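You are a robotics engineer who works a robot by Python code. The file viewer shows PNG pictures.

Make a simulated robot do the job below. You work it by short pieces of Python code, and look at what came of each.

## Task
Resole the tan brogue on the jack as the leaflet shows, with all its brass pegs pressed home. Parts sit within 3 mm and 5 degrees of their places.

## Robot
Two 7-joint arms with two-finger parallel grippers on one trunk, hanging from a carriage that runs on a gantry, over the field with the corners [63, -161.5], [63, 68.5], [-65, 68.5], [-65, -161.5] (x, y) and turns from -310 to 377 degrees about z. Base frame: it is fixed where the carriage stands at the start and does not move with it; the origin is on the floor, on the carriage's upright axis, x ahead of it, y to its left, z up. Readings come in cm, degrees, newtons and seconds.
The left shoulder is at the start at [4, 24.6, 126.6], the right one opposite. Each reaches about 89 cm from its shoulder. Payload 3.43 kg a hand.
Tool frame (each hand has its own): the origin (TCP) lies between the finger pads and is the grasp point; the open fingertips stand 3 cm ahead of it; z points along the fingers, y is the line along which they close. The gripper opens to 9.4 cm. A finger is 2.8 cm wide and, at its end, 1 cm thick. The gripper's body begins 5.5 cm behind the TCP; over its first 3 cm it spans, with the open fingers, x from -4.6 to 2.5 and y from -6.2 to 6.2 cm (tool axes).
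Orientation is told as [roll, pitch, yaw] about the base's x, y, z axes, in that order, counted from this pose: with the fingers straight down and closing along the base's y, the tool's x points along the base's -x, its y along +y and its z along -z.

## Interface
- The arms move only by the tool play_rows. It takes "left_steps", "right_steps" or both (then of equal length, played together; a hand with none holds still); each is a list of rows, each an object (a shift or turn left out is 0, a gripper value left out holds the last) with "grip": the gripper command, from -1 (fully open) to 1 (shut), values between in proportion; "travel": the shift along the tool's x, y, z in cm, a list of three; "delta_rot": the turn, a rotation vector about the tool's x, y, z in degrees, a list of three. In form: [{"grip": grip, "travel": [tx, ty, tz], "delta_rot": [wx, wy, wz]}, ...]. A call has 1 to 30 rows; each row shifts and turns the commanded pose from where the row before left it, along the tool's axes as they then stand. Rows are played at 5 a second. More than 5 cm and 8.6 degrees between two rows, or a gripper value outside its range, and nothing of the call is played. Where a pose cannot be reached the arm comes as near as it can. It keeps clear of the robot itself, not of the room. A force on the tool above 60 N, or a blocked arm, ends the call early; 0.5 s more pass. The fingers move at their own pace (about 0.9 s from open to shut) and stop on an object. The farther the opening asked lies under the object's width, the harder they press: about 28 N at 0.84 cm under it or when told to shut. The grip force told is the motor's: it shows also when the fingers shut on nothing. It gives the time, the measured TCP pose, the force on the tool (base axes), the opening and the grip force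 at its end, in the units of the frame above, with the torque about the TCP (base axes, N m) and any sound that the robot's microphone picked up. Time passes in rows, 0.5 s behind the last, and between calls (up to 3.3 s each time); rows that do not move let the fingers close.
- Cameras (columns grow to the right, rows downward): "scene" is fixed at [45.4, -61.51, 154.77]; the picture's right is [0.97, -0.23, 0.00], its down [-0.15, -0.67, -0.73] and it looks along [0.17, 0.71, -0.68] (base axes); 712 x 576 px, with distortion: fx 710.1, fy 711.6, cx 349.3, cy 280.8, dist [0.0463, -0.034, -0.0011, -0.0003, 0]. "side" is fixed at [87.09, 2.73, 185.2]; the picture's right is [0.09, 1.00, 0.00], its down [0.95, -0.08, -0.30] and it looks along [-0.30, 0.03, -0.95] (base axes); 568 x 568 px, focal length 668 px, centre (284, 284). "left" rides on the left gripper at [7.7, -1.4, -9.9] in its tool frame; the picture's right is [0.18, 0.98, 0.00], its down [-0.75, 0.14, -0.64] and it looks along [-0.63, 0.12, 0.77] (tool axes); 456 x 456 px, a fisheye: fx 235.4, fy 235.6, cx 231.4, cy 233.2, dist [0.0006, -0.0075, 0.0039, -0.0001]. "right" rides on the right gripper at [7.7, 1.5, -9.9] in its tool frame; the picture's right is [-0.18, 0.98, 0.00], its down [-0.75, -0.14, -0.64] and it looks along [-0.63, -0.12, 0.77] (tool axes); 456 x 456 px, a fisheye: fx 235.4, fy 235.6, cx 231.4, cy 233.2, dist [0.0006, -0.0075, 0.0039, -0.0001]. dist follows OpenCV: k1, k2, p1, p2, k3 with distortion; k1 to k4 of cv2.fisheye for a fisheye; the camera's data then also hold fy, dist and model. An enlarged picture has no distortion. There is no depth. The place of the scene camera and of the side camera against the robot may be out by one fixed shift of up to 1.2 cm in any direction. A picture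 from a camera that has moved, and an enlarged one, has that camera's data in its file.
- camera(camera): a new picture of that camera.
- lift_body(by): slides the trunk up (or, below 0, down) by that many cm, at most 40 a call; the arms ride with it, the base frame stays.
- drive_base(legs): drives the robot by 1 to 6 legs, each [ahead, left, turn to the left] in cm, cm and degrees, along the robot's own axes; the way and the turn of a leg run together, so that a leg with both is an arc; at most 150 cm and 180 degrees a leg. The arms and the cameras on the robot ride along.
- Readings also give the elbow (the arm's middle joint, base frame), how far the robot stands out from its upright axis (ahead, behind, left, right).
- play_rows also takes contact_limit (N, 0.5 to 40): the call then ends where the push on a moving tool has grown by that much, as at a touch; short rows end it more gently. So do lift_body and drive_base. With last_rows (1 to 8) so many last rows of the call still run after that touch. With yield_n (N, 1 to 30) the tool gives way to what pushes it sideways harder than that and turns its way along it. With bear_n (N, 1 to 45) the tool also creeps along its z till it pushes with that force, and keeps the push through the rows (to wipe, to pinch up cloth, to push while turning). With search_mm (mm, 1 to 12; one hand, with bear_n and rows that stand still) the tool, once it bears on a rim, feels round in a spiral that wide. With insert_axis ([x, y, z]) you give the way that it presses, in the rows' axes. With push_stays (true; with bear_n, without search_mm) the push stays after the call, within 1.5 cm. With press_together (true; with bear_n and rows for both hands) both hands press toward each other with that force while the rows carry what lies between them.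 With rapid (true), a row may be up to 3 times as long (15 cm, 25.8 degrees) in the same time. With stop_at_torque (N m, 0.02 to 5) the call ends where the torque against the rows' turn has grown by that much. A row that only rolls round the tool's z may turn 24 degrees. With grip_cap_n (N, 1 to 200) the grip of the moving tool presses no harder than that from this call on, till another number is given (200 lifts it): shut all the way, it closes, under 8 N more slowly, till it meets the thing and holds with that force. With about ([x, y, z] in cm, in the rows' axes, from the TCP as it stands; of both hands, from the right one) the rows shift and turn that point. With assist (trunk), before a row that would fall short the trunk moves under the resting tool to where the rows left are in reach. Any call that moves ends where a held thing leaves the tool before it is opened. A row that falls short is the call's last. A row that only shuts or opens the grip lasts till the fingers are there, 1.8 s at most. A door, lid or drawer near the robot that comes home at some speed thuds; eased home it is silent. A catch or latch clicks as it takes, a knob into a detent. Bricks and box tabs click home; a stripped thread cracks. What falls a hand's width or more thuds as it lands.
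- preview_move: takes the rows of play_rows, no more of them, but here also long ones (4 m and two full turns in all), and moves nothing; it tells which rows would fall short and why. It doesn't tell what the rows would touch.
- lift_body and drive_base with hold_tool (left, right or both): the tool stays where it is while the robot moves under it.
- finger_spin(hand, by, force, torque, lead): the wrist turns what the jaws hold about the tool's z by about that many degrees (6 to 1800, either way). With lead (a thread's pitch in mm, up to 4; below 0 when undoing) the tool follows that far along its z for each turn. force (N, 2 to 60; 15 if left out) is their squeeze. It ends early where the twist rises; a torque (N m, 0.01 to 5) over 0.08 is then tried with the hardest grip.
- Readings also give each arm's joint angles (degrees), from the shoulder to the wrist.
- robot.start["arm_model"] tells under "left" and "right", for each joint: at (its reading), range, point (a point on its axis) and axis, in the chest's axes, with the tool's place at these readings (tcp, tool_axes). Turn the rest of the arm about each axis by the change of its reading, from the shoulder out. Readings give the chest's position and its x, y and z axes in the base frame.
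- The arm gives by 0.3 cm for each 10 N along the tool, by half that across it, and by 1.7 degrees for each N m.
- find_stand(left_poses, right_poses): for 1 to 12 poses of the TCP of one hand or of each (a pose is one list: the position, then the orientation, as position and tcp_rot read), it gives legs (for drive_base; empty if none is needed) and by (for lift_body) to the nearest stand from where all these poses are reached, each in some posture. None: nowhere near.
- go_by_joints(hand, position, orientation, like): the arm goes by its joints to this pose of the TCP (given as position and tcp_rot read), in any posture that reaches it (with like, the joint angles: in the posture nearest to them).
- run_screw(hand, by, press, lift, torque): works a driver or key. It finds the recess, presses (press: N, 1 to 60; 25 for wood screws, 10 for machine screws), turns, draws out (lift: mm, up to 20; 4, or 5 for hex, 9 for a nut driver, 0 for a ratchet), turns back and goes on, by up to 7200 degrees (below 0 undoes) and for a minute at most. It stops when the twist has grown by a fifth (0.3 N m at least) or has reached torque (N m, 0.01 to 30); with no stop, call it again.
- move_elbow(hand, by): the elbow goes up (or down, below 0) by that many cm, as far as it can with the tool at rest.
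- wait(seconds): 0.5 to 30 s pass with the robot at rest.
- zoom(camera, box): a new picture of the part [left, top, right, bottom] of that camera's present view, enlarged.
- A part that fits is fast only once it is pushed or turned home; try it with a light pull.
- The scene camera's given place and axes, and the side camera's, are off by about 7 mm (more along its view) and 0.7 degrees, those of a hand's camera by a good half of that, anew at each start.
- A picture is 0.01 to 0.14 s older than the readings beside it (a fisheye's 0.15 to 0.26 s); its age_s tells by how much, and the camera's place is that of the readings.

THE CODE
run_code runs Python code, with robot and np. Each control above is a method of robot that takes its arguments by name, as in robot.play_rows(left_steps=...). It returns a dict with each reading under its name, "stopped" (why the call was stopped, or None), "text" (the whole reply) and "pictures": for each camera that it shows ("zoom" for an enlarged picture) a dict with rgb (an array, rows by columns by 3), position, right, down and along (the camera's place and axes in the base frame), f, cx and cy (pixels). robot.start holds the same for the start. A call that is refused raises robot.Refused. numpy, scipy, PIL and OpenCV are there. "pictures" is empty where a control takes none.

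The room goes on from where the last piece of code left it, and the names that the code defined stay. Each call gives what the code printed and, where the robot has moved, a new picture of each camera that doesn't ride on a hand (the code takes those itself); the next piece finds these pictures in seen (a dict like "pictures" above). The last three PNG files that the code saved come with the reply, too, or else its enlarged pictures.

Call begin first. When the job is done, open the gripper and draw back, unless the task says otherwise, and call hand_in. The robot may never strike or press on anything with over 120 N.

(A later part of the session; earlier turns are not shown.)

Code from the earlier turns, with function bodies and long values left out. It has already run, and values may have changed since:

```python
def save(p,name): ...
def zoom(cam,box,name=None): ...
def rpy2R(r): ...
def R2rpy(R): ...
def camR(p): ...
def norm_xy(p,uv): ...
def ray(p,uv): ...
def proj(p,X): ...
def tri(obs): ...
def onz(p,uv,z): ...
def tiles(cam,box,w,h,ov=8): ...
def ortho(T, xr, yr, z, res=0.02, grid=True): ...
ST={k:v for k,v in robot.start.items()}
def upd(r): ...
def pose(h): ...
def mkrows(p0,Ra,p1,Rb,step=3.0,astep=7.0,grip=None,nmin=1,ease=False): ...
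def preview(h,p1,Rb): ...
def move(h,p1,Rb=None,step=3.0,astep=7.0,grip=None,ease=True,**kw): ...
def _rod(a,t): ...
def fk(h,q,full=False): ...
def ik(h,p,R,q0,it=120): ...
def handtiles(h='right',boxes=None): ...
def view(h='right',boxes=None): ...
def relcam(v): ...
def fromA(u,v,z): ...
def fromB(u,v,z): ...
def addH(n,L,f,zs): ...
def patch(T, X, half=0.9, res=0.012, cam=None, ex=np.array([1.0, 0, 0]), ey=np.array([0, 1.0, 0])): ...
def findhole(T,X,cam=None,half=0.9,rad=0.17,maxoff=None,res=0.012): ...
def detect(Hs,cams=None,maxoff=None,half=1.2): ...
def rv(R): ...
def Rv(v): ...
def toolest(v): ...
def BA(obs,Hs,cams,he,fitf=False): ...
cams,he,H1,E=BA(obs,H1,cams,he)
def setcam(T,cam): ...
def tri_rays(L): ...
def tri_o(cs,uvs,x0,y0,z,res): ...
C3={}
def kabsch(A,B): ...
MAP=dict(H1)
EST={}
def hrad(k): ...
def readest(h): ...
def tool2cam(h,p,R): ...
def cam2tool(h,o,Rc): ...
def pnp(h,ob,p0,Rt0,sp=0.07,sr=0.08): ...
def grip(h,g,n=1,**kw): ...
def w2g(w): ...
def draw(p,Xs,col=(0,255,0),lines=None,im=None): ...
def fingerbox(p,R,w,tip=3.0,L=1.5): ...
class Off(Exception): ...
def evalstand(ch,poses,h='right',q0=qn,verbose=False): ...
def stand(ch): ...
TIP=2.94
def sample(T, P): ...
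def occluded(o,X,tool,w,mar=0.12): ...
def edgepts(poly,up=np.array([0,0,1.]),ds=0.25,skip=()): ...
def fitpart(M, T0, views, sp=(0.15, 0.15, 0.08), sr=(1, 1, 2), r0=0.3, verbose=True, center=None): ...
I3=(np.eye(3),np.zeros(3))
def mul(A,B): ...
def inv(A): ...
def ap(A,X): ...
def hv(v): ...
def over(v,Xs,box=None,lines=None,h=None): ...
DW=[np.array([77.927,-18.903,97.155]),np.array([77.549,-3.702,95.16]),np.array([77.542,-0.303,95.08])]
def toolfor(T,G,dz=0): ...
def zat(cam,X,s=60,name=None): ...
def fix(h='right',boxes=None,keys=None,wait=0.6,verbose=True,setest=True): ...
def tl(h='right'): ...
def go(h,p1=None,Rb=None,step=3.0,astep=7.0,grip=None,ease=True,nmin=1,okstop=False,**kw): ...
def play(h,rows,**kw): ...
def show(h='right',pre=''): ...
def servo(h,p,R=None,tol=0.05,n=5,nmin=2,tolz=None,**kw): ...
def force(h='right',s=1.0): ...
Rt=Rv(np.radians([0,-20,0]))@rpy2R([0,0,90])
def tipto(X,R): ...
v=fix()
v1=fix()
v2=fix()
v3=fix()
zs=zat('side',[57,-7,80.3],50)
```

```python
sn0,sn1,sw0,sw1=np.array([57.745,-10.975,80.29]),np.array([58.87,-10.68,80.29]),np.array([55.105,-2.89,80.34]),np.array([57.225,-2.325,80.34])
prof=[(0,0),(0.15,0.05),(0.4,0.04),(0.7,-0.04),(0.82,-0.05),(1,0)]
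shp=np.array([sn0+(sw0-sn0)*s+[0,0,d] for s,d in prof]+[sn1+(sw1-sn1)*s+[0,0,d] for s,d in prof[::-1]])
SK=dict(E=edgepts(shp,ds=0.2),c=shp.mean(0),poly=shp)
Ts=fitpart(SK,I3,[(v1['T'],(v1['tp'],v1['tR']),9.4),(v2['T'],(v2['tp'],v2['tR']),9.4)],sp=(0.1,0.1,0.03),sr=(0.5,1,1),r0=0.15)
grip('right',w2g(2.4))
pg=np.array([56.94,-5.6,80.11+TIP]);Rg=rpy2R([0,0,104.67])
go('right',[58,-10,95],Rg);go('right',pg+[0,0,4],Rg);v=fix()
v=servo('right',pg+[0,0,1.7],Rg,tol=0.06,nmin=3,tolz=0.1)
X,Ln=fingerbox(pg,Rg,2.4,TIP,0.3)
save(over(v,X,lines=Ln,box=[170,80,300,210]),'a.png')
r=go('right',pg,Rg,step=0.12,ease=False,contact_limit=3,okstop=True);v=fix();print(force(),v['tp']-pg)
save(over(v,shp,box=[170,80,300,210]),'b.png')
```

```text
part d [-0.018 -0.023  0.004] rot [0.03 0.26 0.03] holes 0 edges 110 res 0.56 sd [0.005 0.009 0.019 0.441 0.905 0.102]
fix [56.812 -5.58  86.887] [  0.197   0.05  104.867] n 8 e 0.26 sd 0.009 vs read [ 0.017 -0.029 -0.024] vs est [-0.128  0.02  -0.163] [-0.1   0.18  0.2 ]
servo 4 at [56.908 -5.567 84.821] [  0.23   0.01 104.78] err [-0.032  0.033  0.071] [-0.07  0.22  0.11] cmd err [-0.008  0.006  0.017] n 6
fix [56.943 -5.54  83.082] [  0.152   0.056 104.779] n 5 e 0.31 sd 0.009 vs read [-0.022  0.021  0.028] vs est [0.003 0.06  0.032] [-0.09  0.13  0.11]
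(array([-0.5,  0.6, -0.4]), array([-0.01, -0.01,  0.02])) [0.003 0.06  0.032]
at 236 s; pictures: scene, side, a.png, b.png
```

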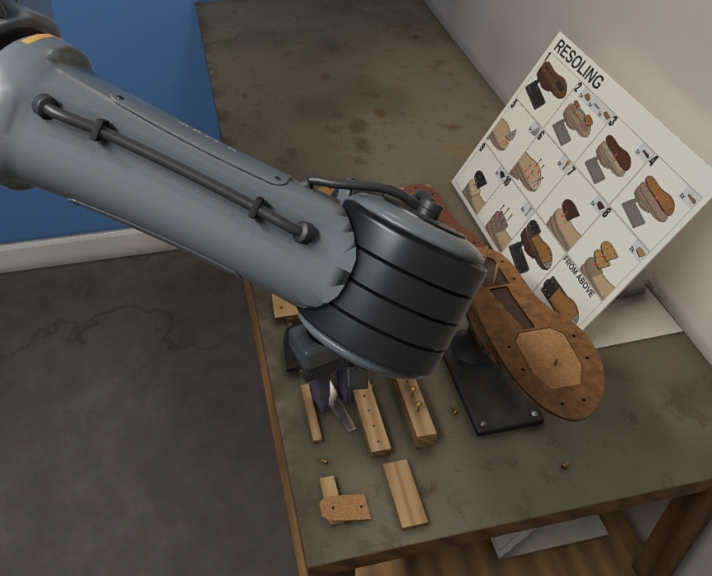

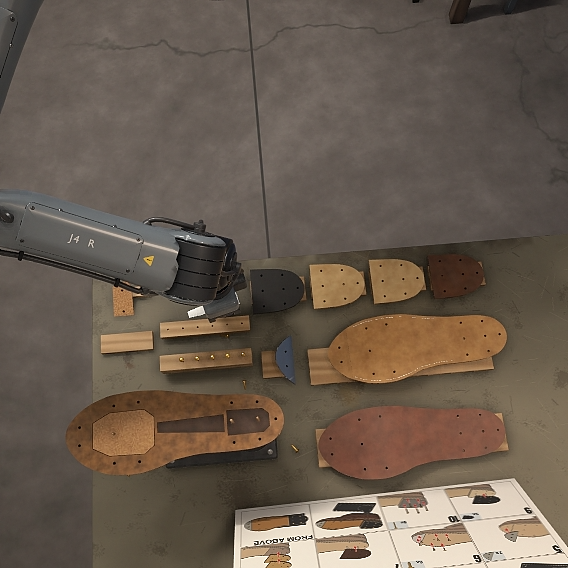

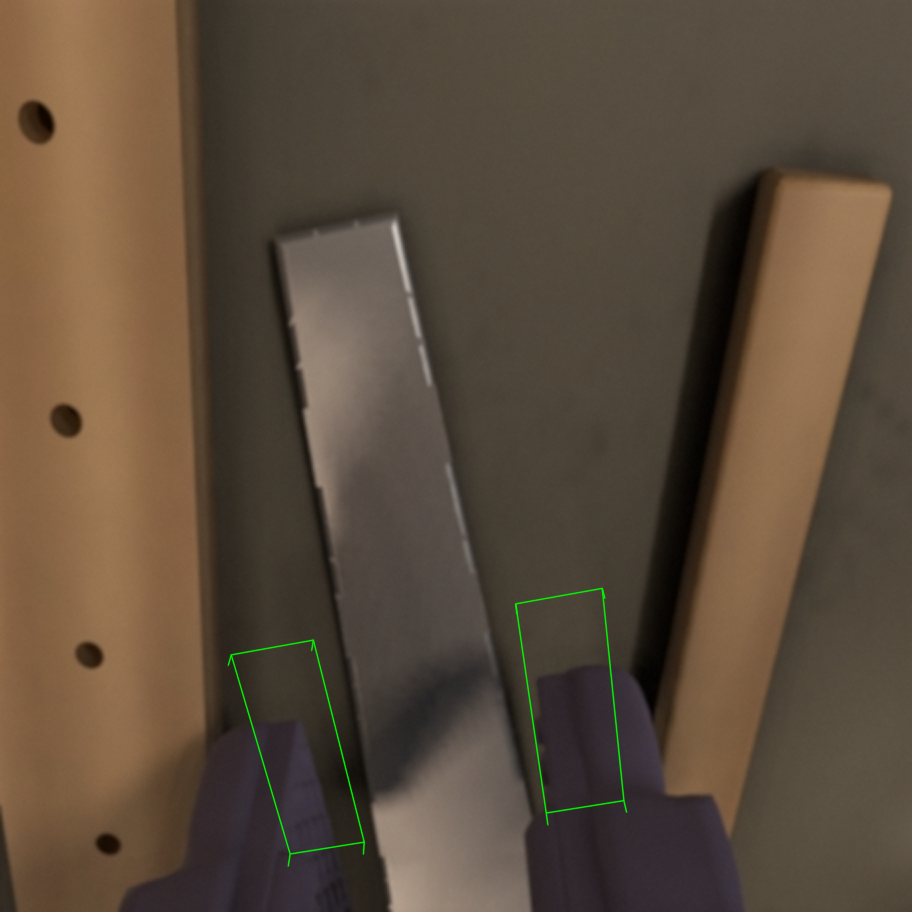

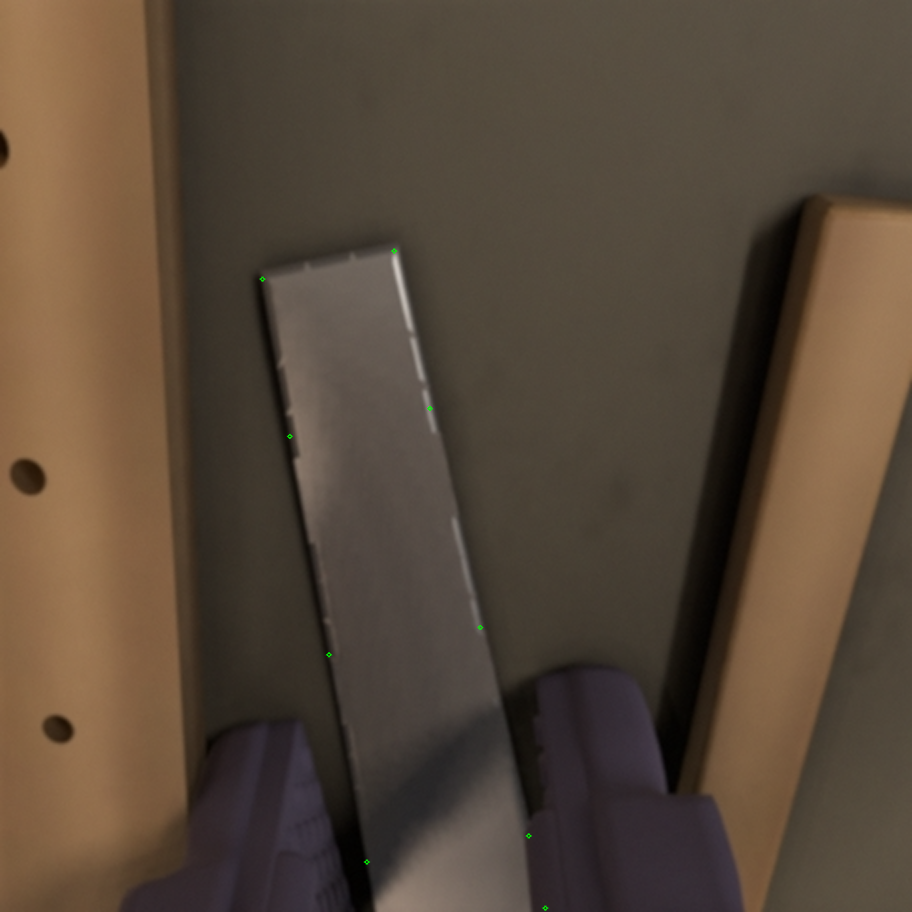

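```python
for i in range(5):
    go('right',pg+[0,0,-0.04]+np.random.randn(3)*0.004,Rg,nmin=2);v=fix(verbose=False);print(v['tp']-pg)
    if -0.08<v['tp'][2]-pg[2]<-0.005: break
grip('right',1,grip_cap_n=12);grip('right',1,n=3);show()
v=fix(setest=False);Tp=fitpart(SK,Ts,[hv(v)],sp=(0.1,0.05,0.02),sr=(0.3,0.5,2),r0=0.15);G=mul(inv(tl()),Tp)
save(over(v,ap(Tp,shp),box=[170,80,300,210]),'a.png')
go('right',EST['right'][0]+[0,0,3],step=0.6);show();v=fix()
save(over(v,ap(mul(tl(),G),shp),box=[170,80,300,210]),'b.png')
```

```text
[-0.099  0.05   0.03 ]
[-0.032 -0.084 -0.04 ]
 r [56.88, -5.73, 83.02] [-0.2, 0.3, 104.8] F [0.0, 0.9, -0.1] T [0.0, 0.05, -0.02] w 1.87 gf 10.5
fix [56.9   -5.683 83.015] [ -0.232   0.262 104.8  ] n 5 e 0.29 sd 0.009 vs read [ 0.011  0.033 -0.016] vs est [-0.032 -0.067  0.008] [ 0.05 -0.01 -0.02]
part d [-0.022 -0.001  0.   ] rot [-0.  -0.   0.4] holes 0 edges 16 res 0.46 sd [0.02  0.05  0.02  0.3   0.5   0.398]
 r [56.79, -5.58, 86.21] [-0.3, 0.3, 104.8] F [0.0, 0.7, 0.4] T [-0.01, 0.0, -0.02] w 1.87 gf 10.8
fix [56.919 -5.592 86.068] [ -0.242   0.223 104.819] n 8 e 0.23 sd 0.008 vs read [ 0.053  0.003 -0.026] vs est [-0.013  0.024  0.062] [ 0.09 -0.01  0.  ]
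at 245 s; pictures: scene, side, a.png, b.png
```

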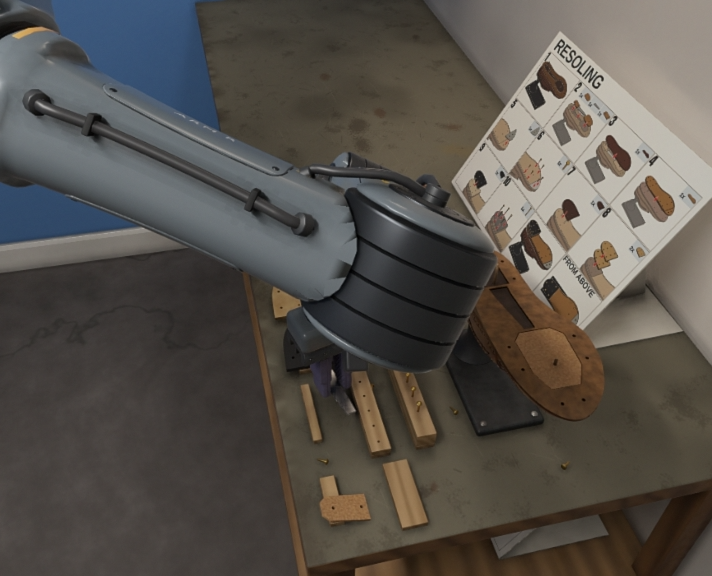

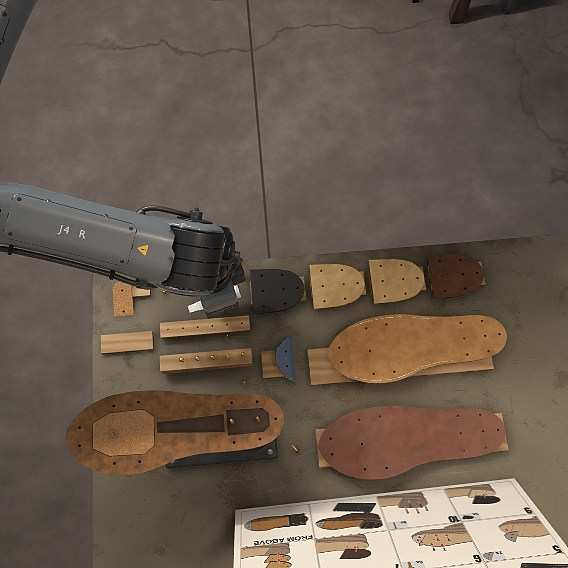

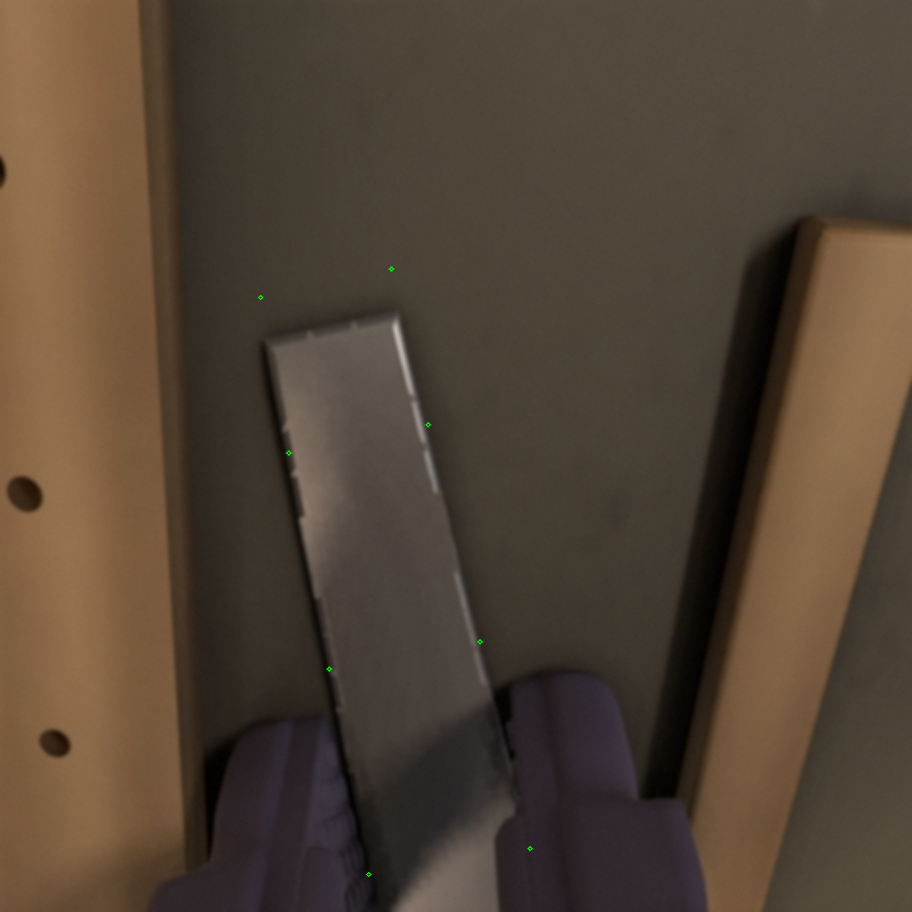

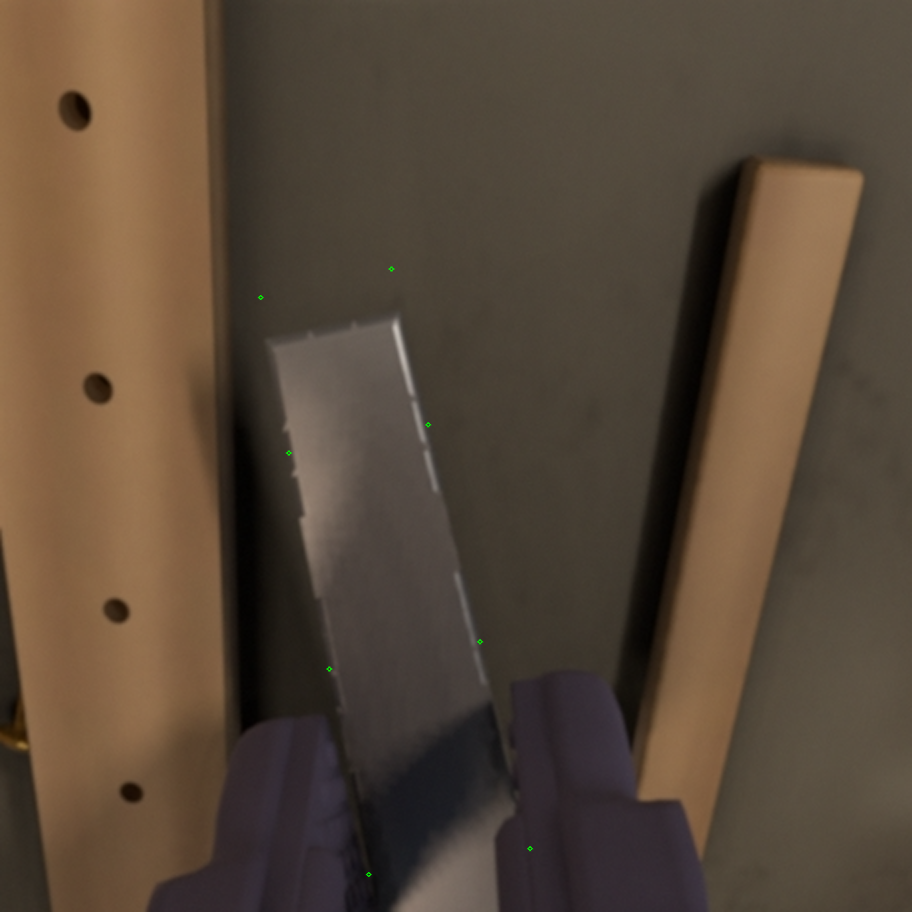

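```python
Tp=mul(tl(),G);c=ap(Tp,shp).mean(0)
zs=zat('side',c,48);zh=setcam([zoom('right',[170,80,300,210])],v['cam'])[0]
z0=c[2]
save(np.vstack([ortho(T,[54,60],[-12.5,-1.5],z0,0.0125) for T in ([zs],[zh])]),'a.png');print(z0,ap(Tp,[sn0,sn1,sw0,sw1]))
```

```text
83.37226778960066 [[ 57.759 -10.902  83.339]
 [ 58.882 -10.598  83.334]
 [ 55.056  -2.838  83.411]
 [ 57.171  -2.256  83.402]]
at 245 s; pictures: a.png
```

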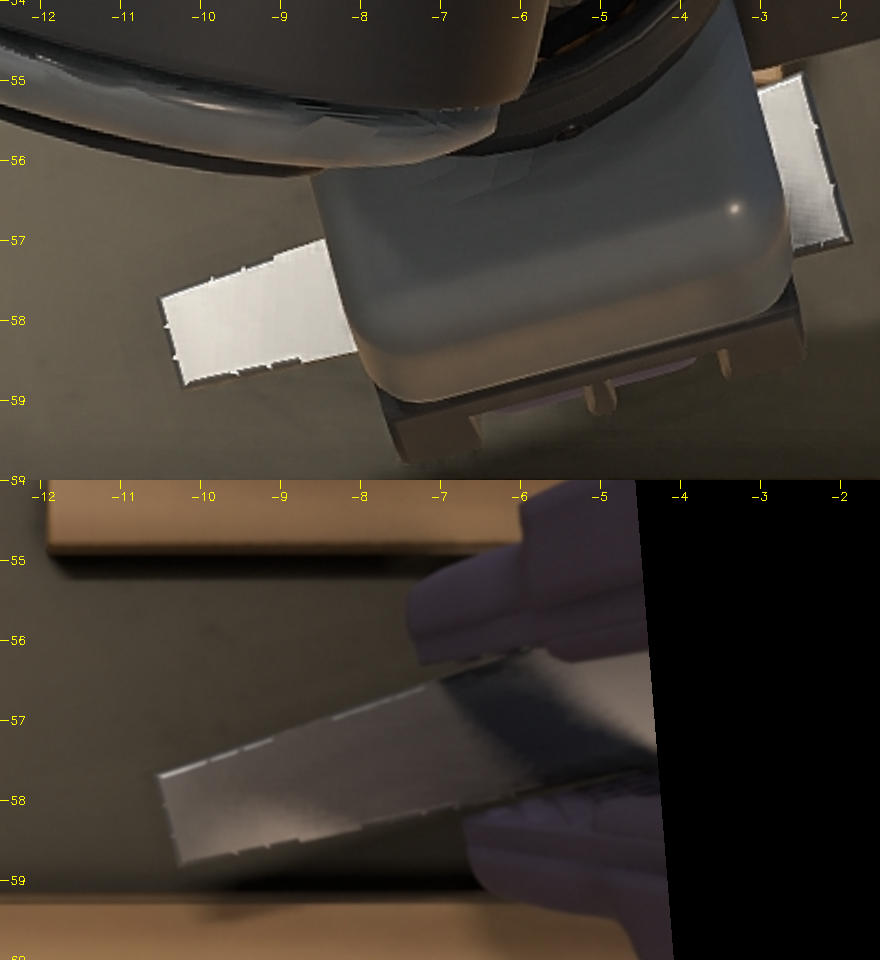

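```python
R_,t_,e=kabsch([sn0,sn1,sw0,sw1],[[57.69,-10.535,83.335],[58.84,-10.22,83.335],[54.91,-2.46,83.41],[57.02,-1.86,83.40]]);print(e)
G=mul(inv(tl()),(R_,t_));print(ap(G,[sn0,sn1,sw0,sw1]))
R_,t_,e=kabsch([sn0,sn1,sw0,sw1],[C3['S0'],C3['S1'],C3['S2'],C3['S3']]);print(e);TS=(R_,t_)
p,Rr=toolfor(TS,G);print(p,R2rpy(Rr))
go('right',[58,-6,103],step=2);go('right',p+[0,0,4],Rr,step=2,astep=4);v=fix()
v=servo('right',p+[0,0,0.9],Rr,tol=0.05,nmin=4,n=6,tolz=0.1)
Tp=mul(tl(),G)
save(over(v,np.r_[ap(Tp,[sn0,sn1]),[C3['S0'],C3['S1']]],box=[170,80,300,210]),'a.png')
zs=zat('side',p,45);save(draw(zs,np.r_[ap(Tp,[sn0,sn1,sw0,sw1])]),'b.png')
zc=zat('scene',p-[0,0,2],60);save(draw(zc,np.r_[ap(Tp,[sn0,sn1,sw0,sw1])]),'c.png')
```

```text
[[ 0.01   0.019  0.002]
 [-0.021  0.019 -0.002]
 [ 0.006 -0.02  -0.001]
 [ 0.005 -0.017  0.001]]
[[ 4.95   0.516  2.748]
 [ 4.932 -0.646  2.757]
 [-3.531  1.152  2.641]
 [-3.574 -1.042  2.658]]
[[ 0.063  0.081 -0.019]
 [-0.065  0.086 -0.014]
 [ 0.058 -0.087  0.018]
 [-0.056 -0.08   0.015]]
[77.558 -7.858 98.58 ] [-0.354 11.872 89.339]
fix [ 77.529  -7.903 102.569] [-0.216 11.782 89.3  ] n 23 e 0.36 sd 0.009 vs read [-0.074 -0.036  0.05 ] vs est [-0.028 -0.045 -0.011] [ 0.09  0.13 -0.07]
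servo 6 at [77.543 -7.781 99.523] [-0.21 11.76 89.28] err [-0.015  0.076  0.043] [ 0.11  0.14 -0.09] cmd err [-0.006  0.015  0.005] n 23
at 263 s; pictures: scene, side, a.png, b.png, c.png
```

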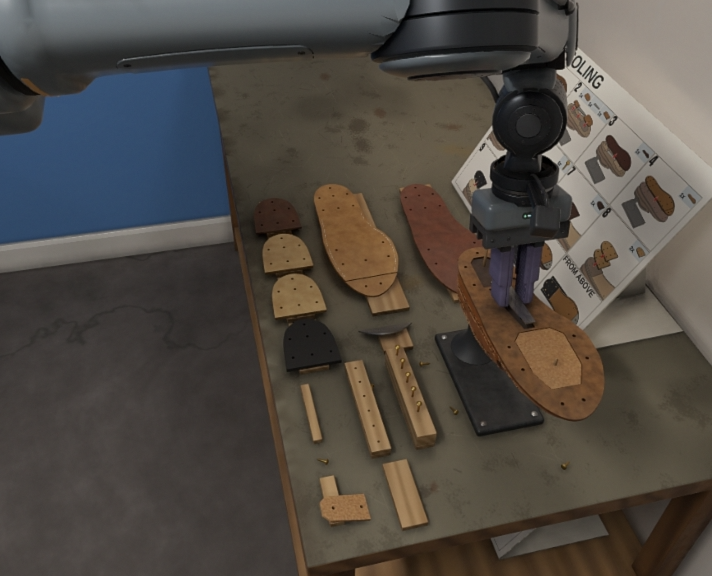

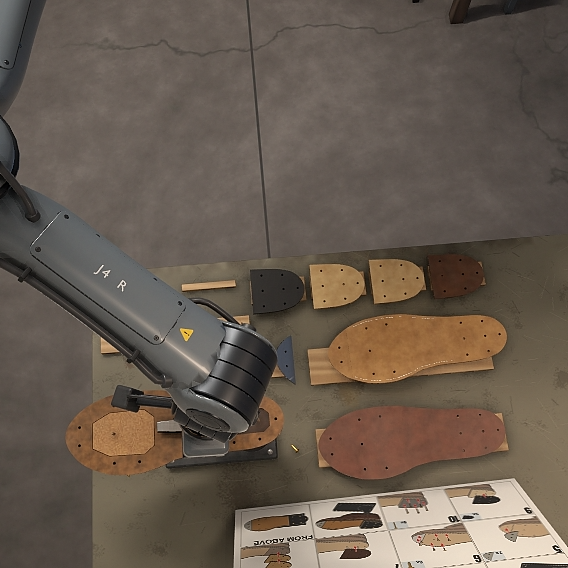

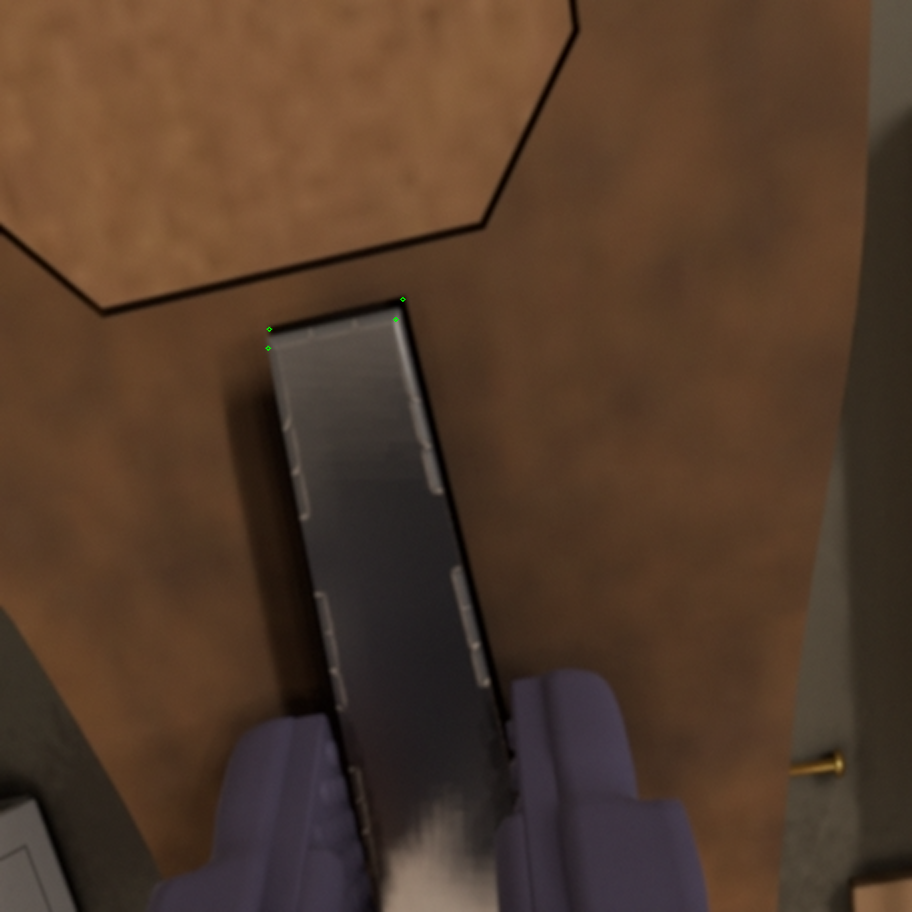

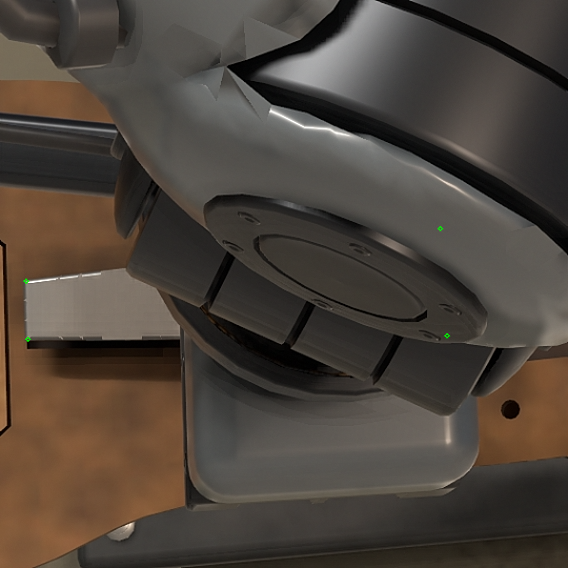

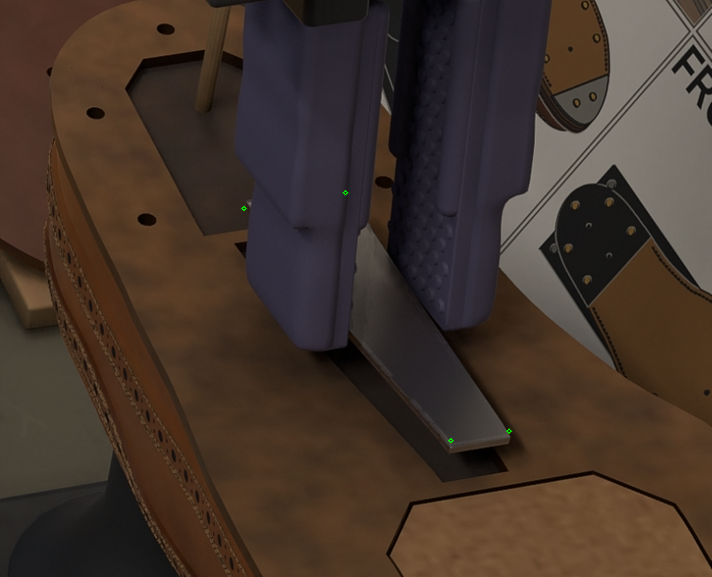

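```python
r=go('right',p+[0,0,-0.05],Rr,step=0.05,ease=False,contact_limit=3,okstop=True);print(force())
v=fix(setest=False);print(v['tp']-p);Tp=mul(tl(),G)
save(over(v,np.r_[ap(Tp,[sn0,sn1]),[C3['S0'],C3['S1']]],box=[170,80,300,210]),'a.png')
zc=zat('scene',p-[0,0,2],60);save(draw(zc,np.r_[ap(Tp,[sn0,sn1,sw0,sw1])]),'c.png')
```

```text
STOPPED stopped in row 18 (right hand): the force on the tool changed by as much as was asked; the comm
(array([0.4, 0.9, 0. ]), array([0.01, 0.02, 0.01]))
fix [77.612 -7.878 98.712] [-0.12  12.219 89.32 ] n 23 e 0.39 sd 0.006 vs read [-0.007 -0.006  0.005] vs est [ 0.055 -0.023  0.006] [-0.36  0.21 -0.05]
[ 0.054 -0.02   0.132]
at 268 s; pictures: scene, side, a.png, c.png
```

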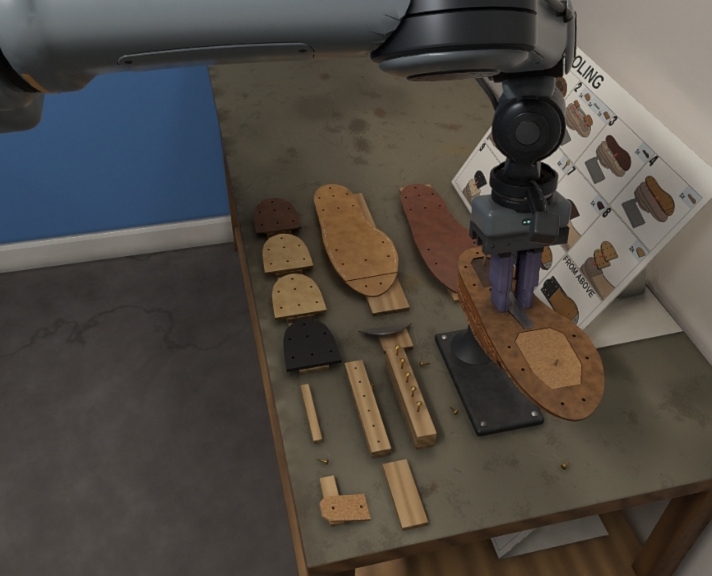

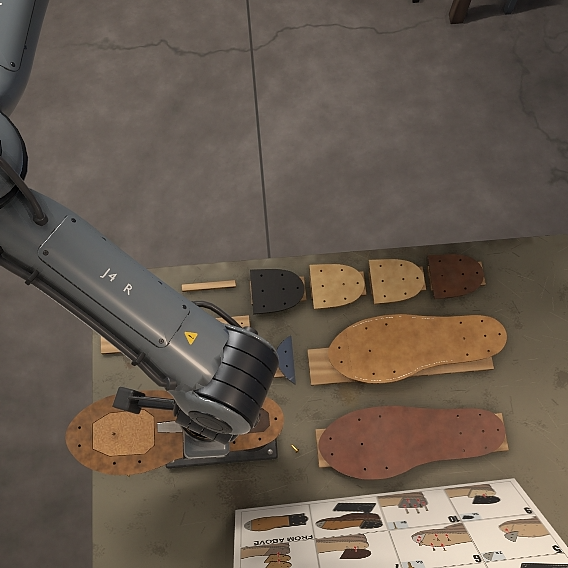

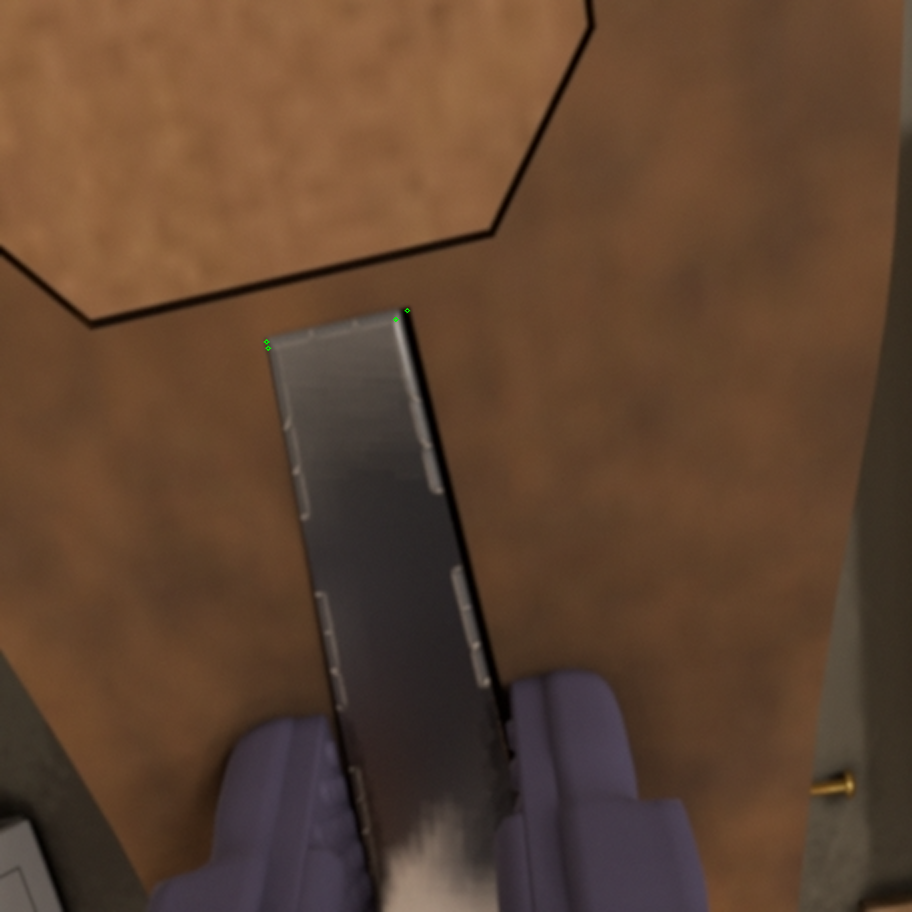

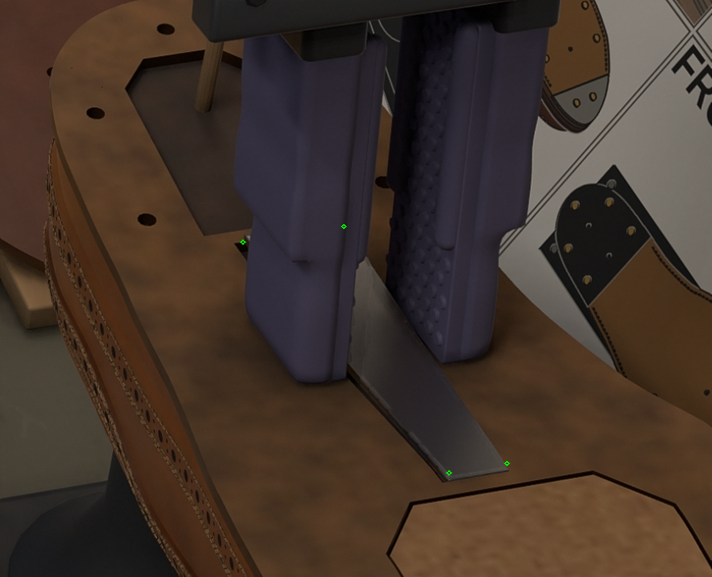

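```python
grip('right',w2g(2.7),n=3);show()
go('right',EST['right'][0]+[0,0.5,3],step=0.8);grip('right',w2g(6))
go('right',[77.5,-4,103],[0,0,90]);v=fix()
save(over(v,[C3['S0'],C3['S1'],C3['S2'],C3['S3']]),'a.png')
zc=zat('scene',p-[0,1,2.5],60,'c.png')
```

```text
r [77.66, -7.97, 98.6] [-0.1, 12.3, 89.3] F [-0.6, -0.7, 0.1] T [0.0, -0.03, 0.01] w 2.74 gf 0.2
fix [ 77.478  -4.097 102.953] [-0.028  0.566 89.802] n 39 e 0.45 sd 0.004 vs read [-0.02   0.062  0.019] vs est [-0.022 -0.097 -0.047] [-0.57 -0.03 -0.2 ]
at 274 s; pictures: scene, side, a.png, c.png
```

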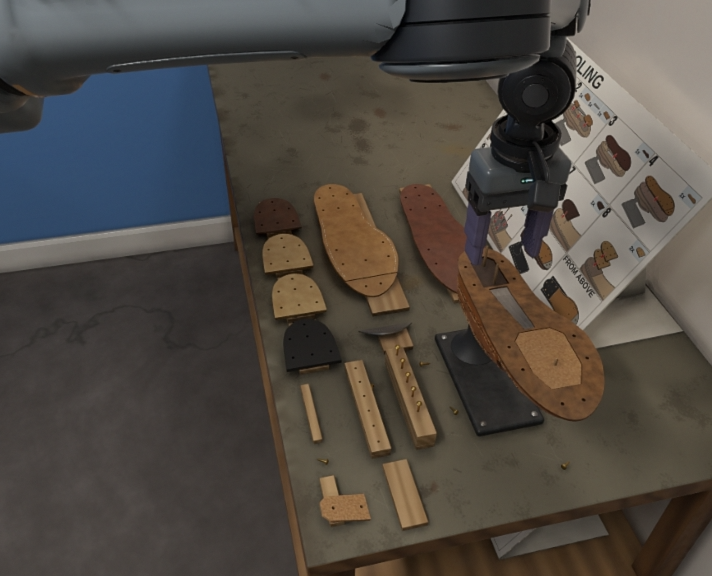

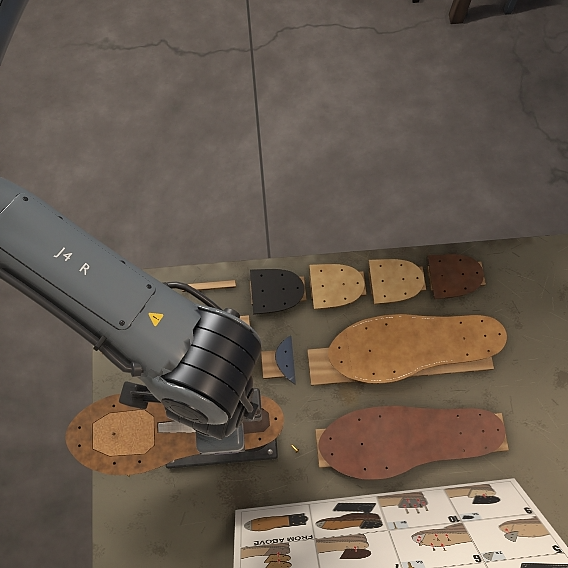

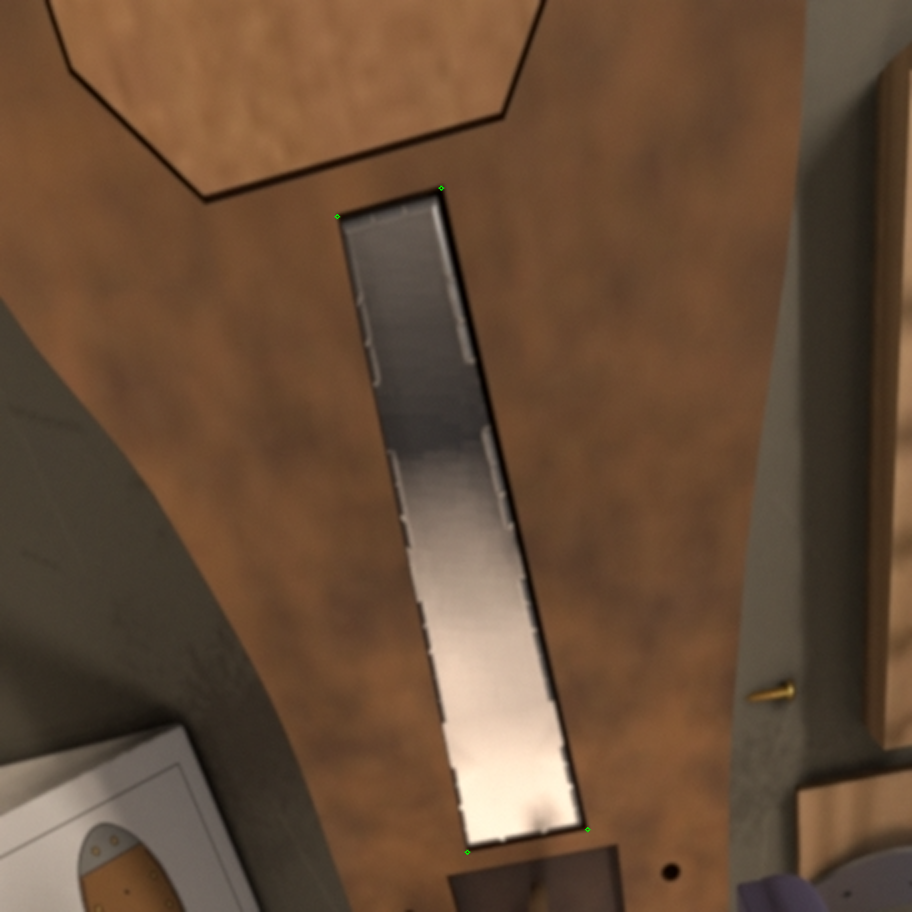

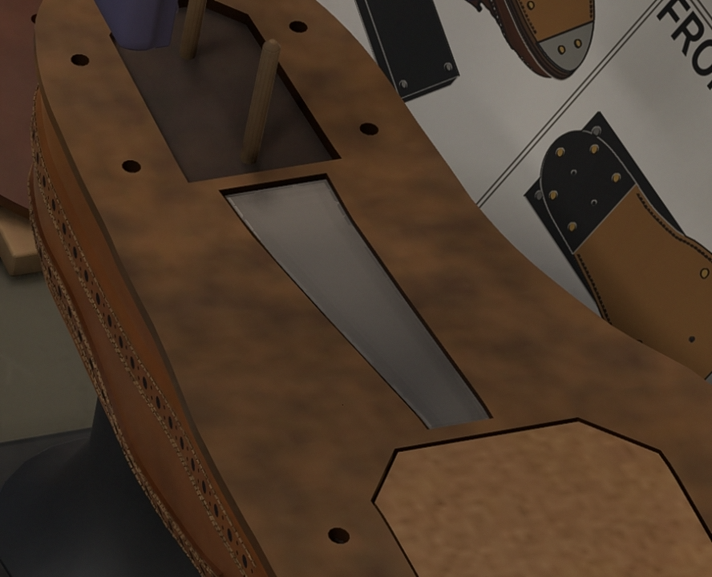

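```python
def frame(a,b,side):
    x=(b-a)/np.linalg.norm(b-a);y=side-x*(side@x);y/=np.linalg.norm(y);return np.c_[x,y,np.cross(x,y)],(a+b)/2
Fa=frame(H1['hc0'],H1['hc1'],np.array([0,1.,0]));print(Fa)
Fb=frame(DW[2],DW[1],np.array([1.,0,0]));THC=mul(Fb,inv(Fa))
hcp=np.array([C3[k] for k in('hc_bl','hc_br','hc_cr','hc_er','hc_el','hc_cl')]);loc=ap(inv(Fa),hcp);print(loc);loc[:,2]=0;loc[:2,2]=0.0;hcp=ap(Fa,loc)
HC=dict(holes={k:H1[k] for k in('hc0','hc1')},E=edgepts(hcp,up=Fa[0][:,2]),c=Fa[1],up=Fa[0][:,2])
print(ap(THC,hcp))
Rg=Fa[0]@rpy2R([0,0,180]);pg=ap(Fa,[0.15,0,-0.21+TIP]);print(pg,R2rpy(Rg))
print(evalstand(ST['chest position'],[(pg,Rg),(pg+[0,0,8],Rg)],verbose=True))
grip('right',w2g(4.2))
go('right',[70,-10,106]);go('right',[59,-19,102],[0,0,150]);go('right',pg+[1,0,5],Rg);v=fix()
v=servo('right',pg+Fa[0][:,2]*0.9,Rg,tol=0.08,nmin=3,n=4,tolz=0.1)
_=fitpart(HC,I3,[hv(v)])
save(over(v,np.r_[hcp,[H1['hc0'],H1['hc1']]]),'a.png')
```

```text
(array([[ 0.959,  0.006,  0.282],
       [-0.006,  1.   ,  0.   ],
       [-0.282, -0.002,  0.959]]), array([ 55.229, -21.23 ,  80.976]))
[[ 2.414 -1.588  0.05 ]
 [ 2.425  1.623  0.037]
 [-2.278  1.518 -0.053]
 [-3.097  0.805 -0.054]
 [-3.097 -0.79  -0.064]
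 [-2.277 -1.486 -0.017]]
[[75.963 -4.419 95.177]
 [79.173 -4.423 95.177]
 [79.058  0.278 95.066]
 [78.344  1.095 95.047]
 [76.749  1.092 95.047]
 [76.055  0.271 95.066]]
[ 56.144 -21.231  83.552] [  0.109 -16.405 179.614]
   [ 56.144 -21.231  83.552] [  0. -16. 180.] [  74.   48. -119.   97.  -61.   -3.  -41.] 0.0 23
   [ 56.144 -21.231  91.552] [  0. -16. 180.] [  87.   52. -123.  109.  -66.    1.  -35.] 0.0 18
[23. 18.]
fix [ 56.976 -21.057  88.552] [ -0.256 -16.365 179.662] n 11 e 0.15 sd 0.009 vs read [ 0.015 -0.041 -0.049] vs est [-0.168  0.175  0.   ] [ 0.35 -0.04 -0.06]
servo 4 at [ 56.337 -21.249  84.339] [  0.36 -16.02 179.56] err [-0.061 -0.018 -0.076] [-0.25 -0.39  0.01] cmd err [-0.017 -0.012 -0.022] n 4
part d [1.148 0.043 0.877] rot [ 0.11 -0.84 -0.96] holes 0 edges 27 res 0.73 sd [0.109 0.011 0.058 0.95  1.362 0.43 ]
at 290 s; pictures: scene, side, a.png
```

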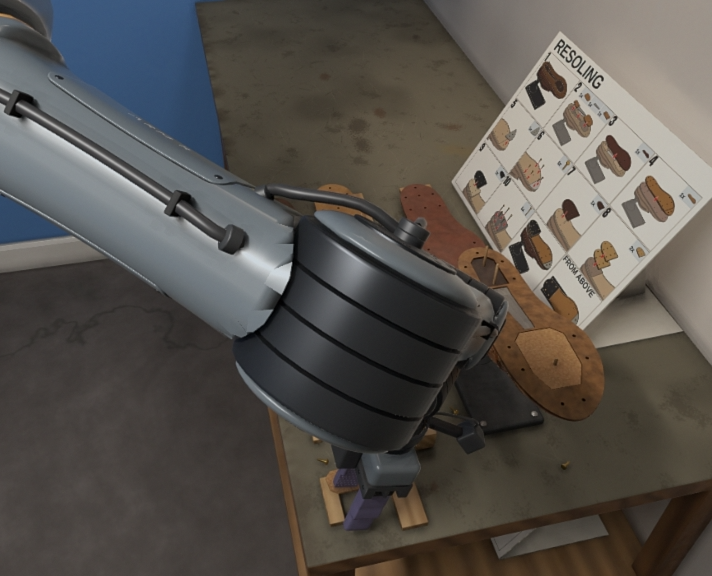

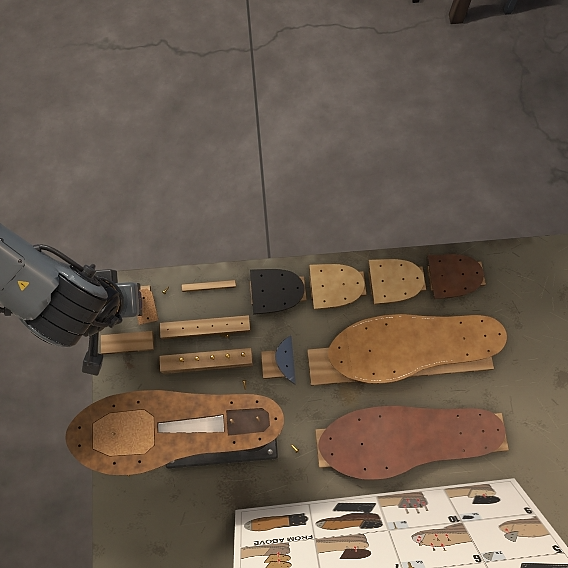

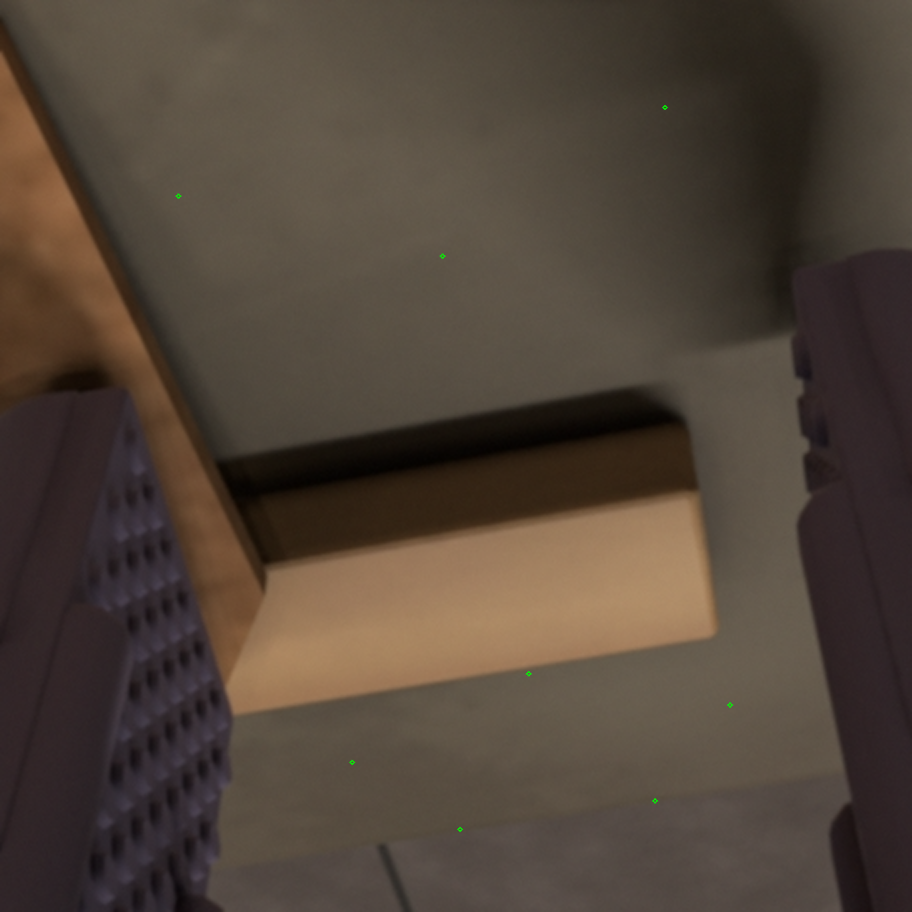

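```python
print(force())
for k in('hc0','hc1'): MAP.pop(k,None)
go('right',pg+[1.5,0,6],Rg,step=1);go('right',pg+[1.5,3.3,5],Rg);v=fix()
zs=zat('side',[55,-18,81],45)
save(np.hstack([ortho(T,[50,60],[-24,-12],81.0,0.02) for T in (v['T'],[zs])]),'a.png')
```

```text
(array([-0.2,  0.1,  0.4]), array([ 0.01,  0.01, -0.03]))
fix [ 57.708 -18.029  88.474] [  0.289 -16.489 179.565] n 14 e 0.22 sd 0.02 vs read [-0.083  0.    -0.028] vs est [ 0.065 -0.098 -0.078] [-0.17  0.08  0.  ]
at 295 s; pictures: scene, side, a.png
```

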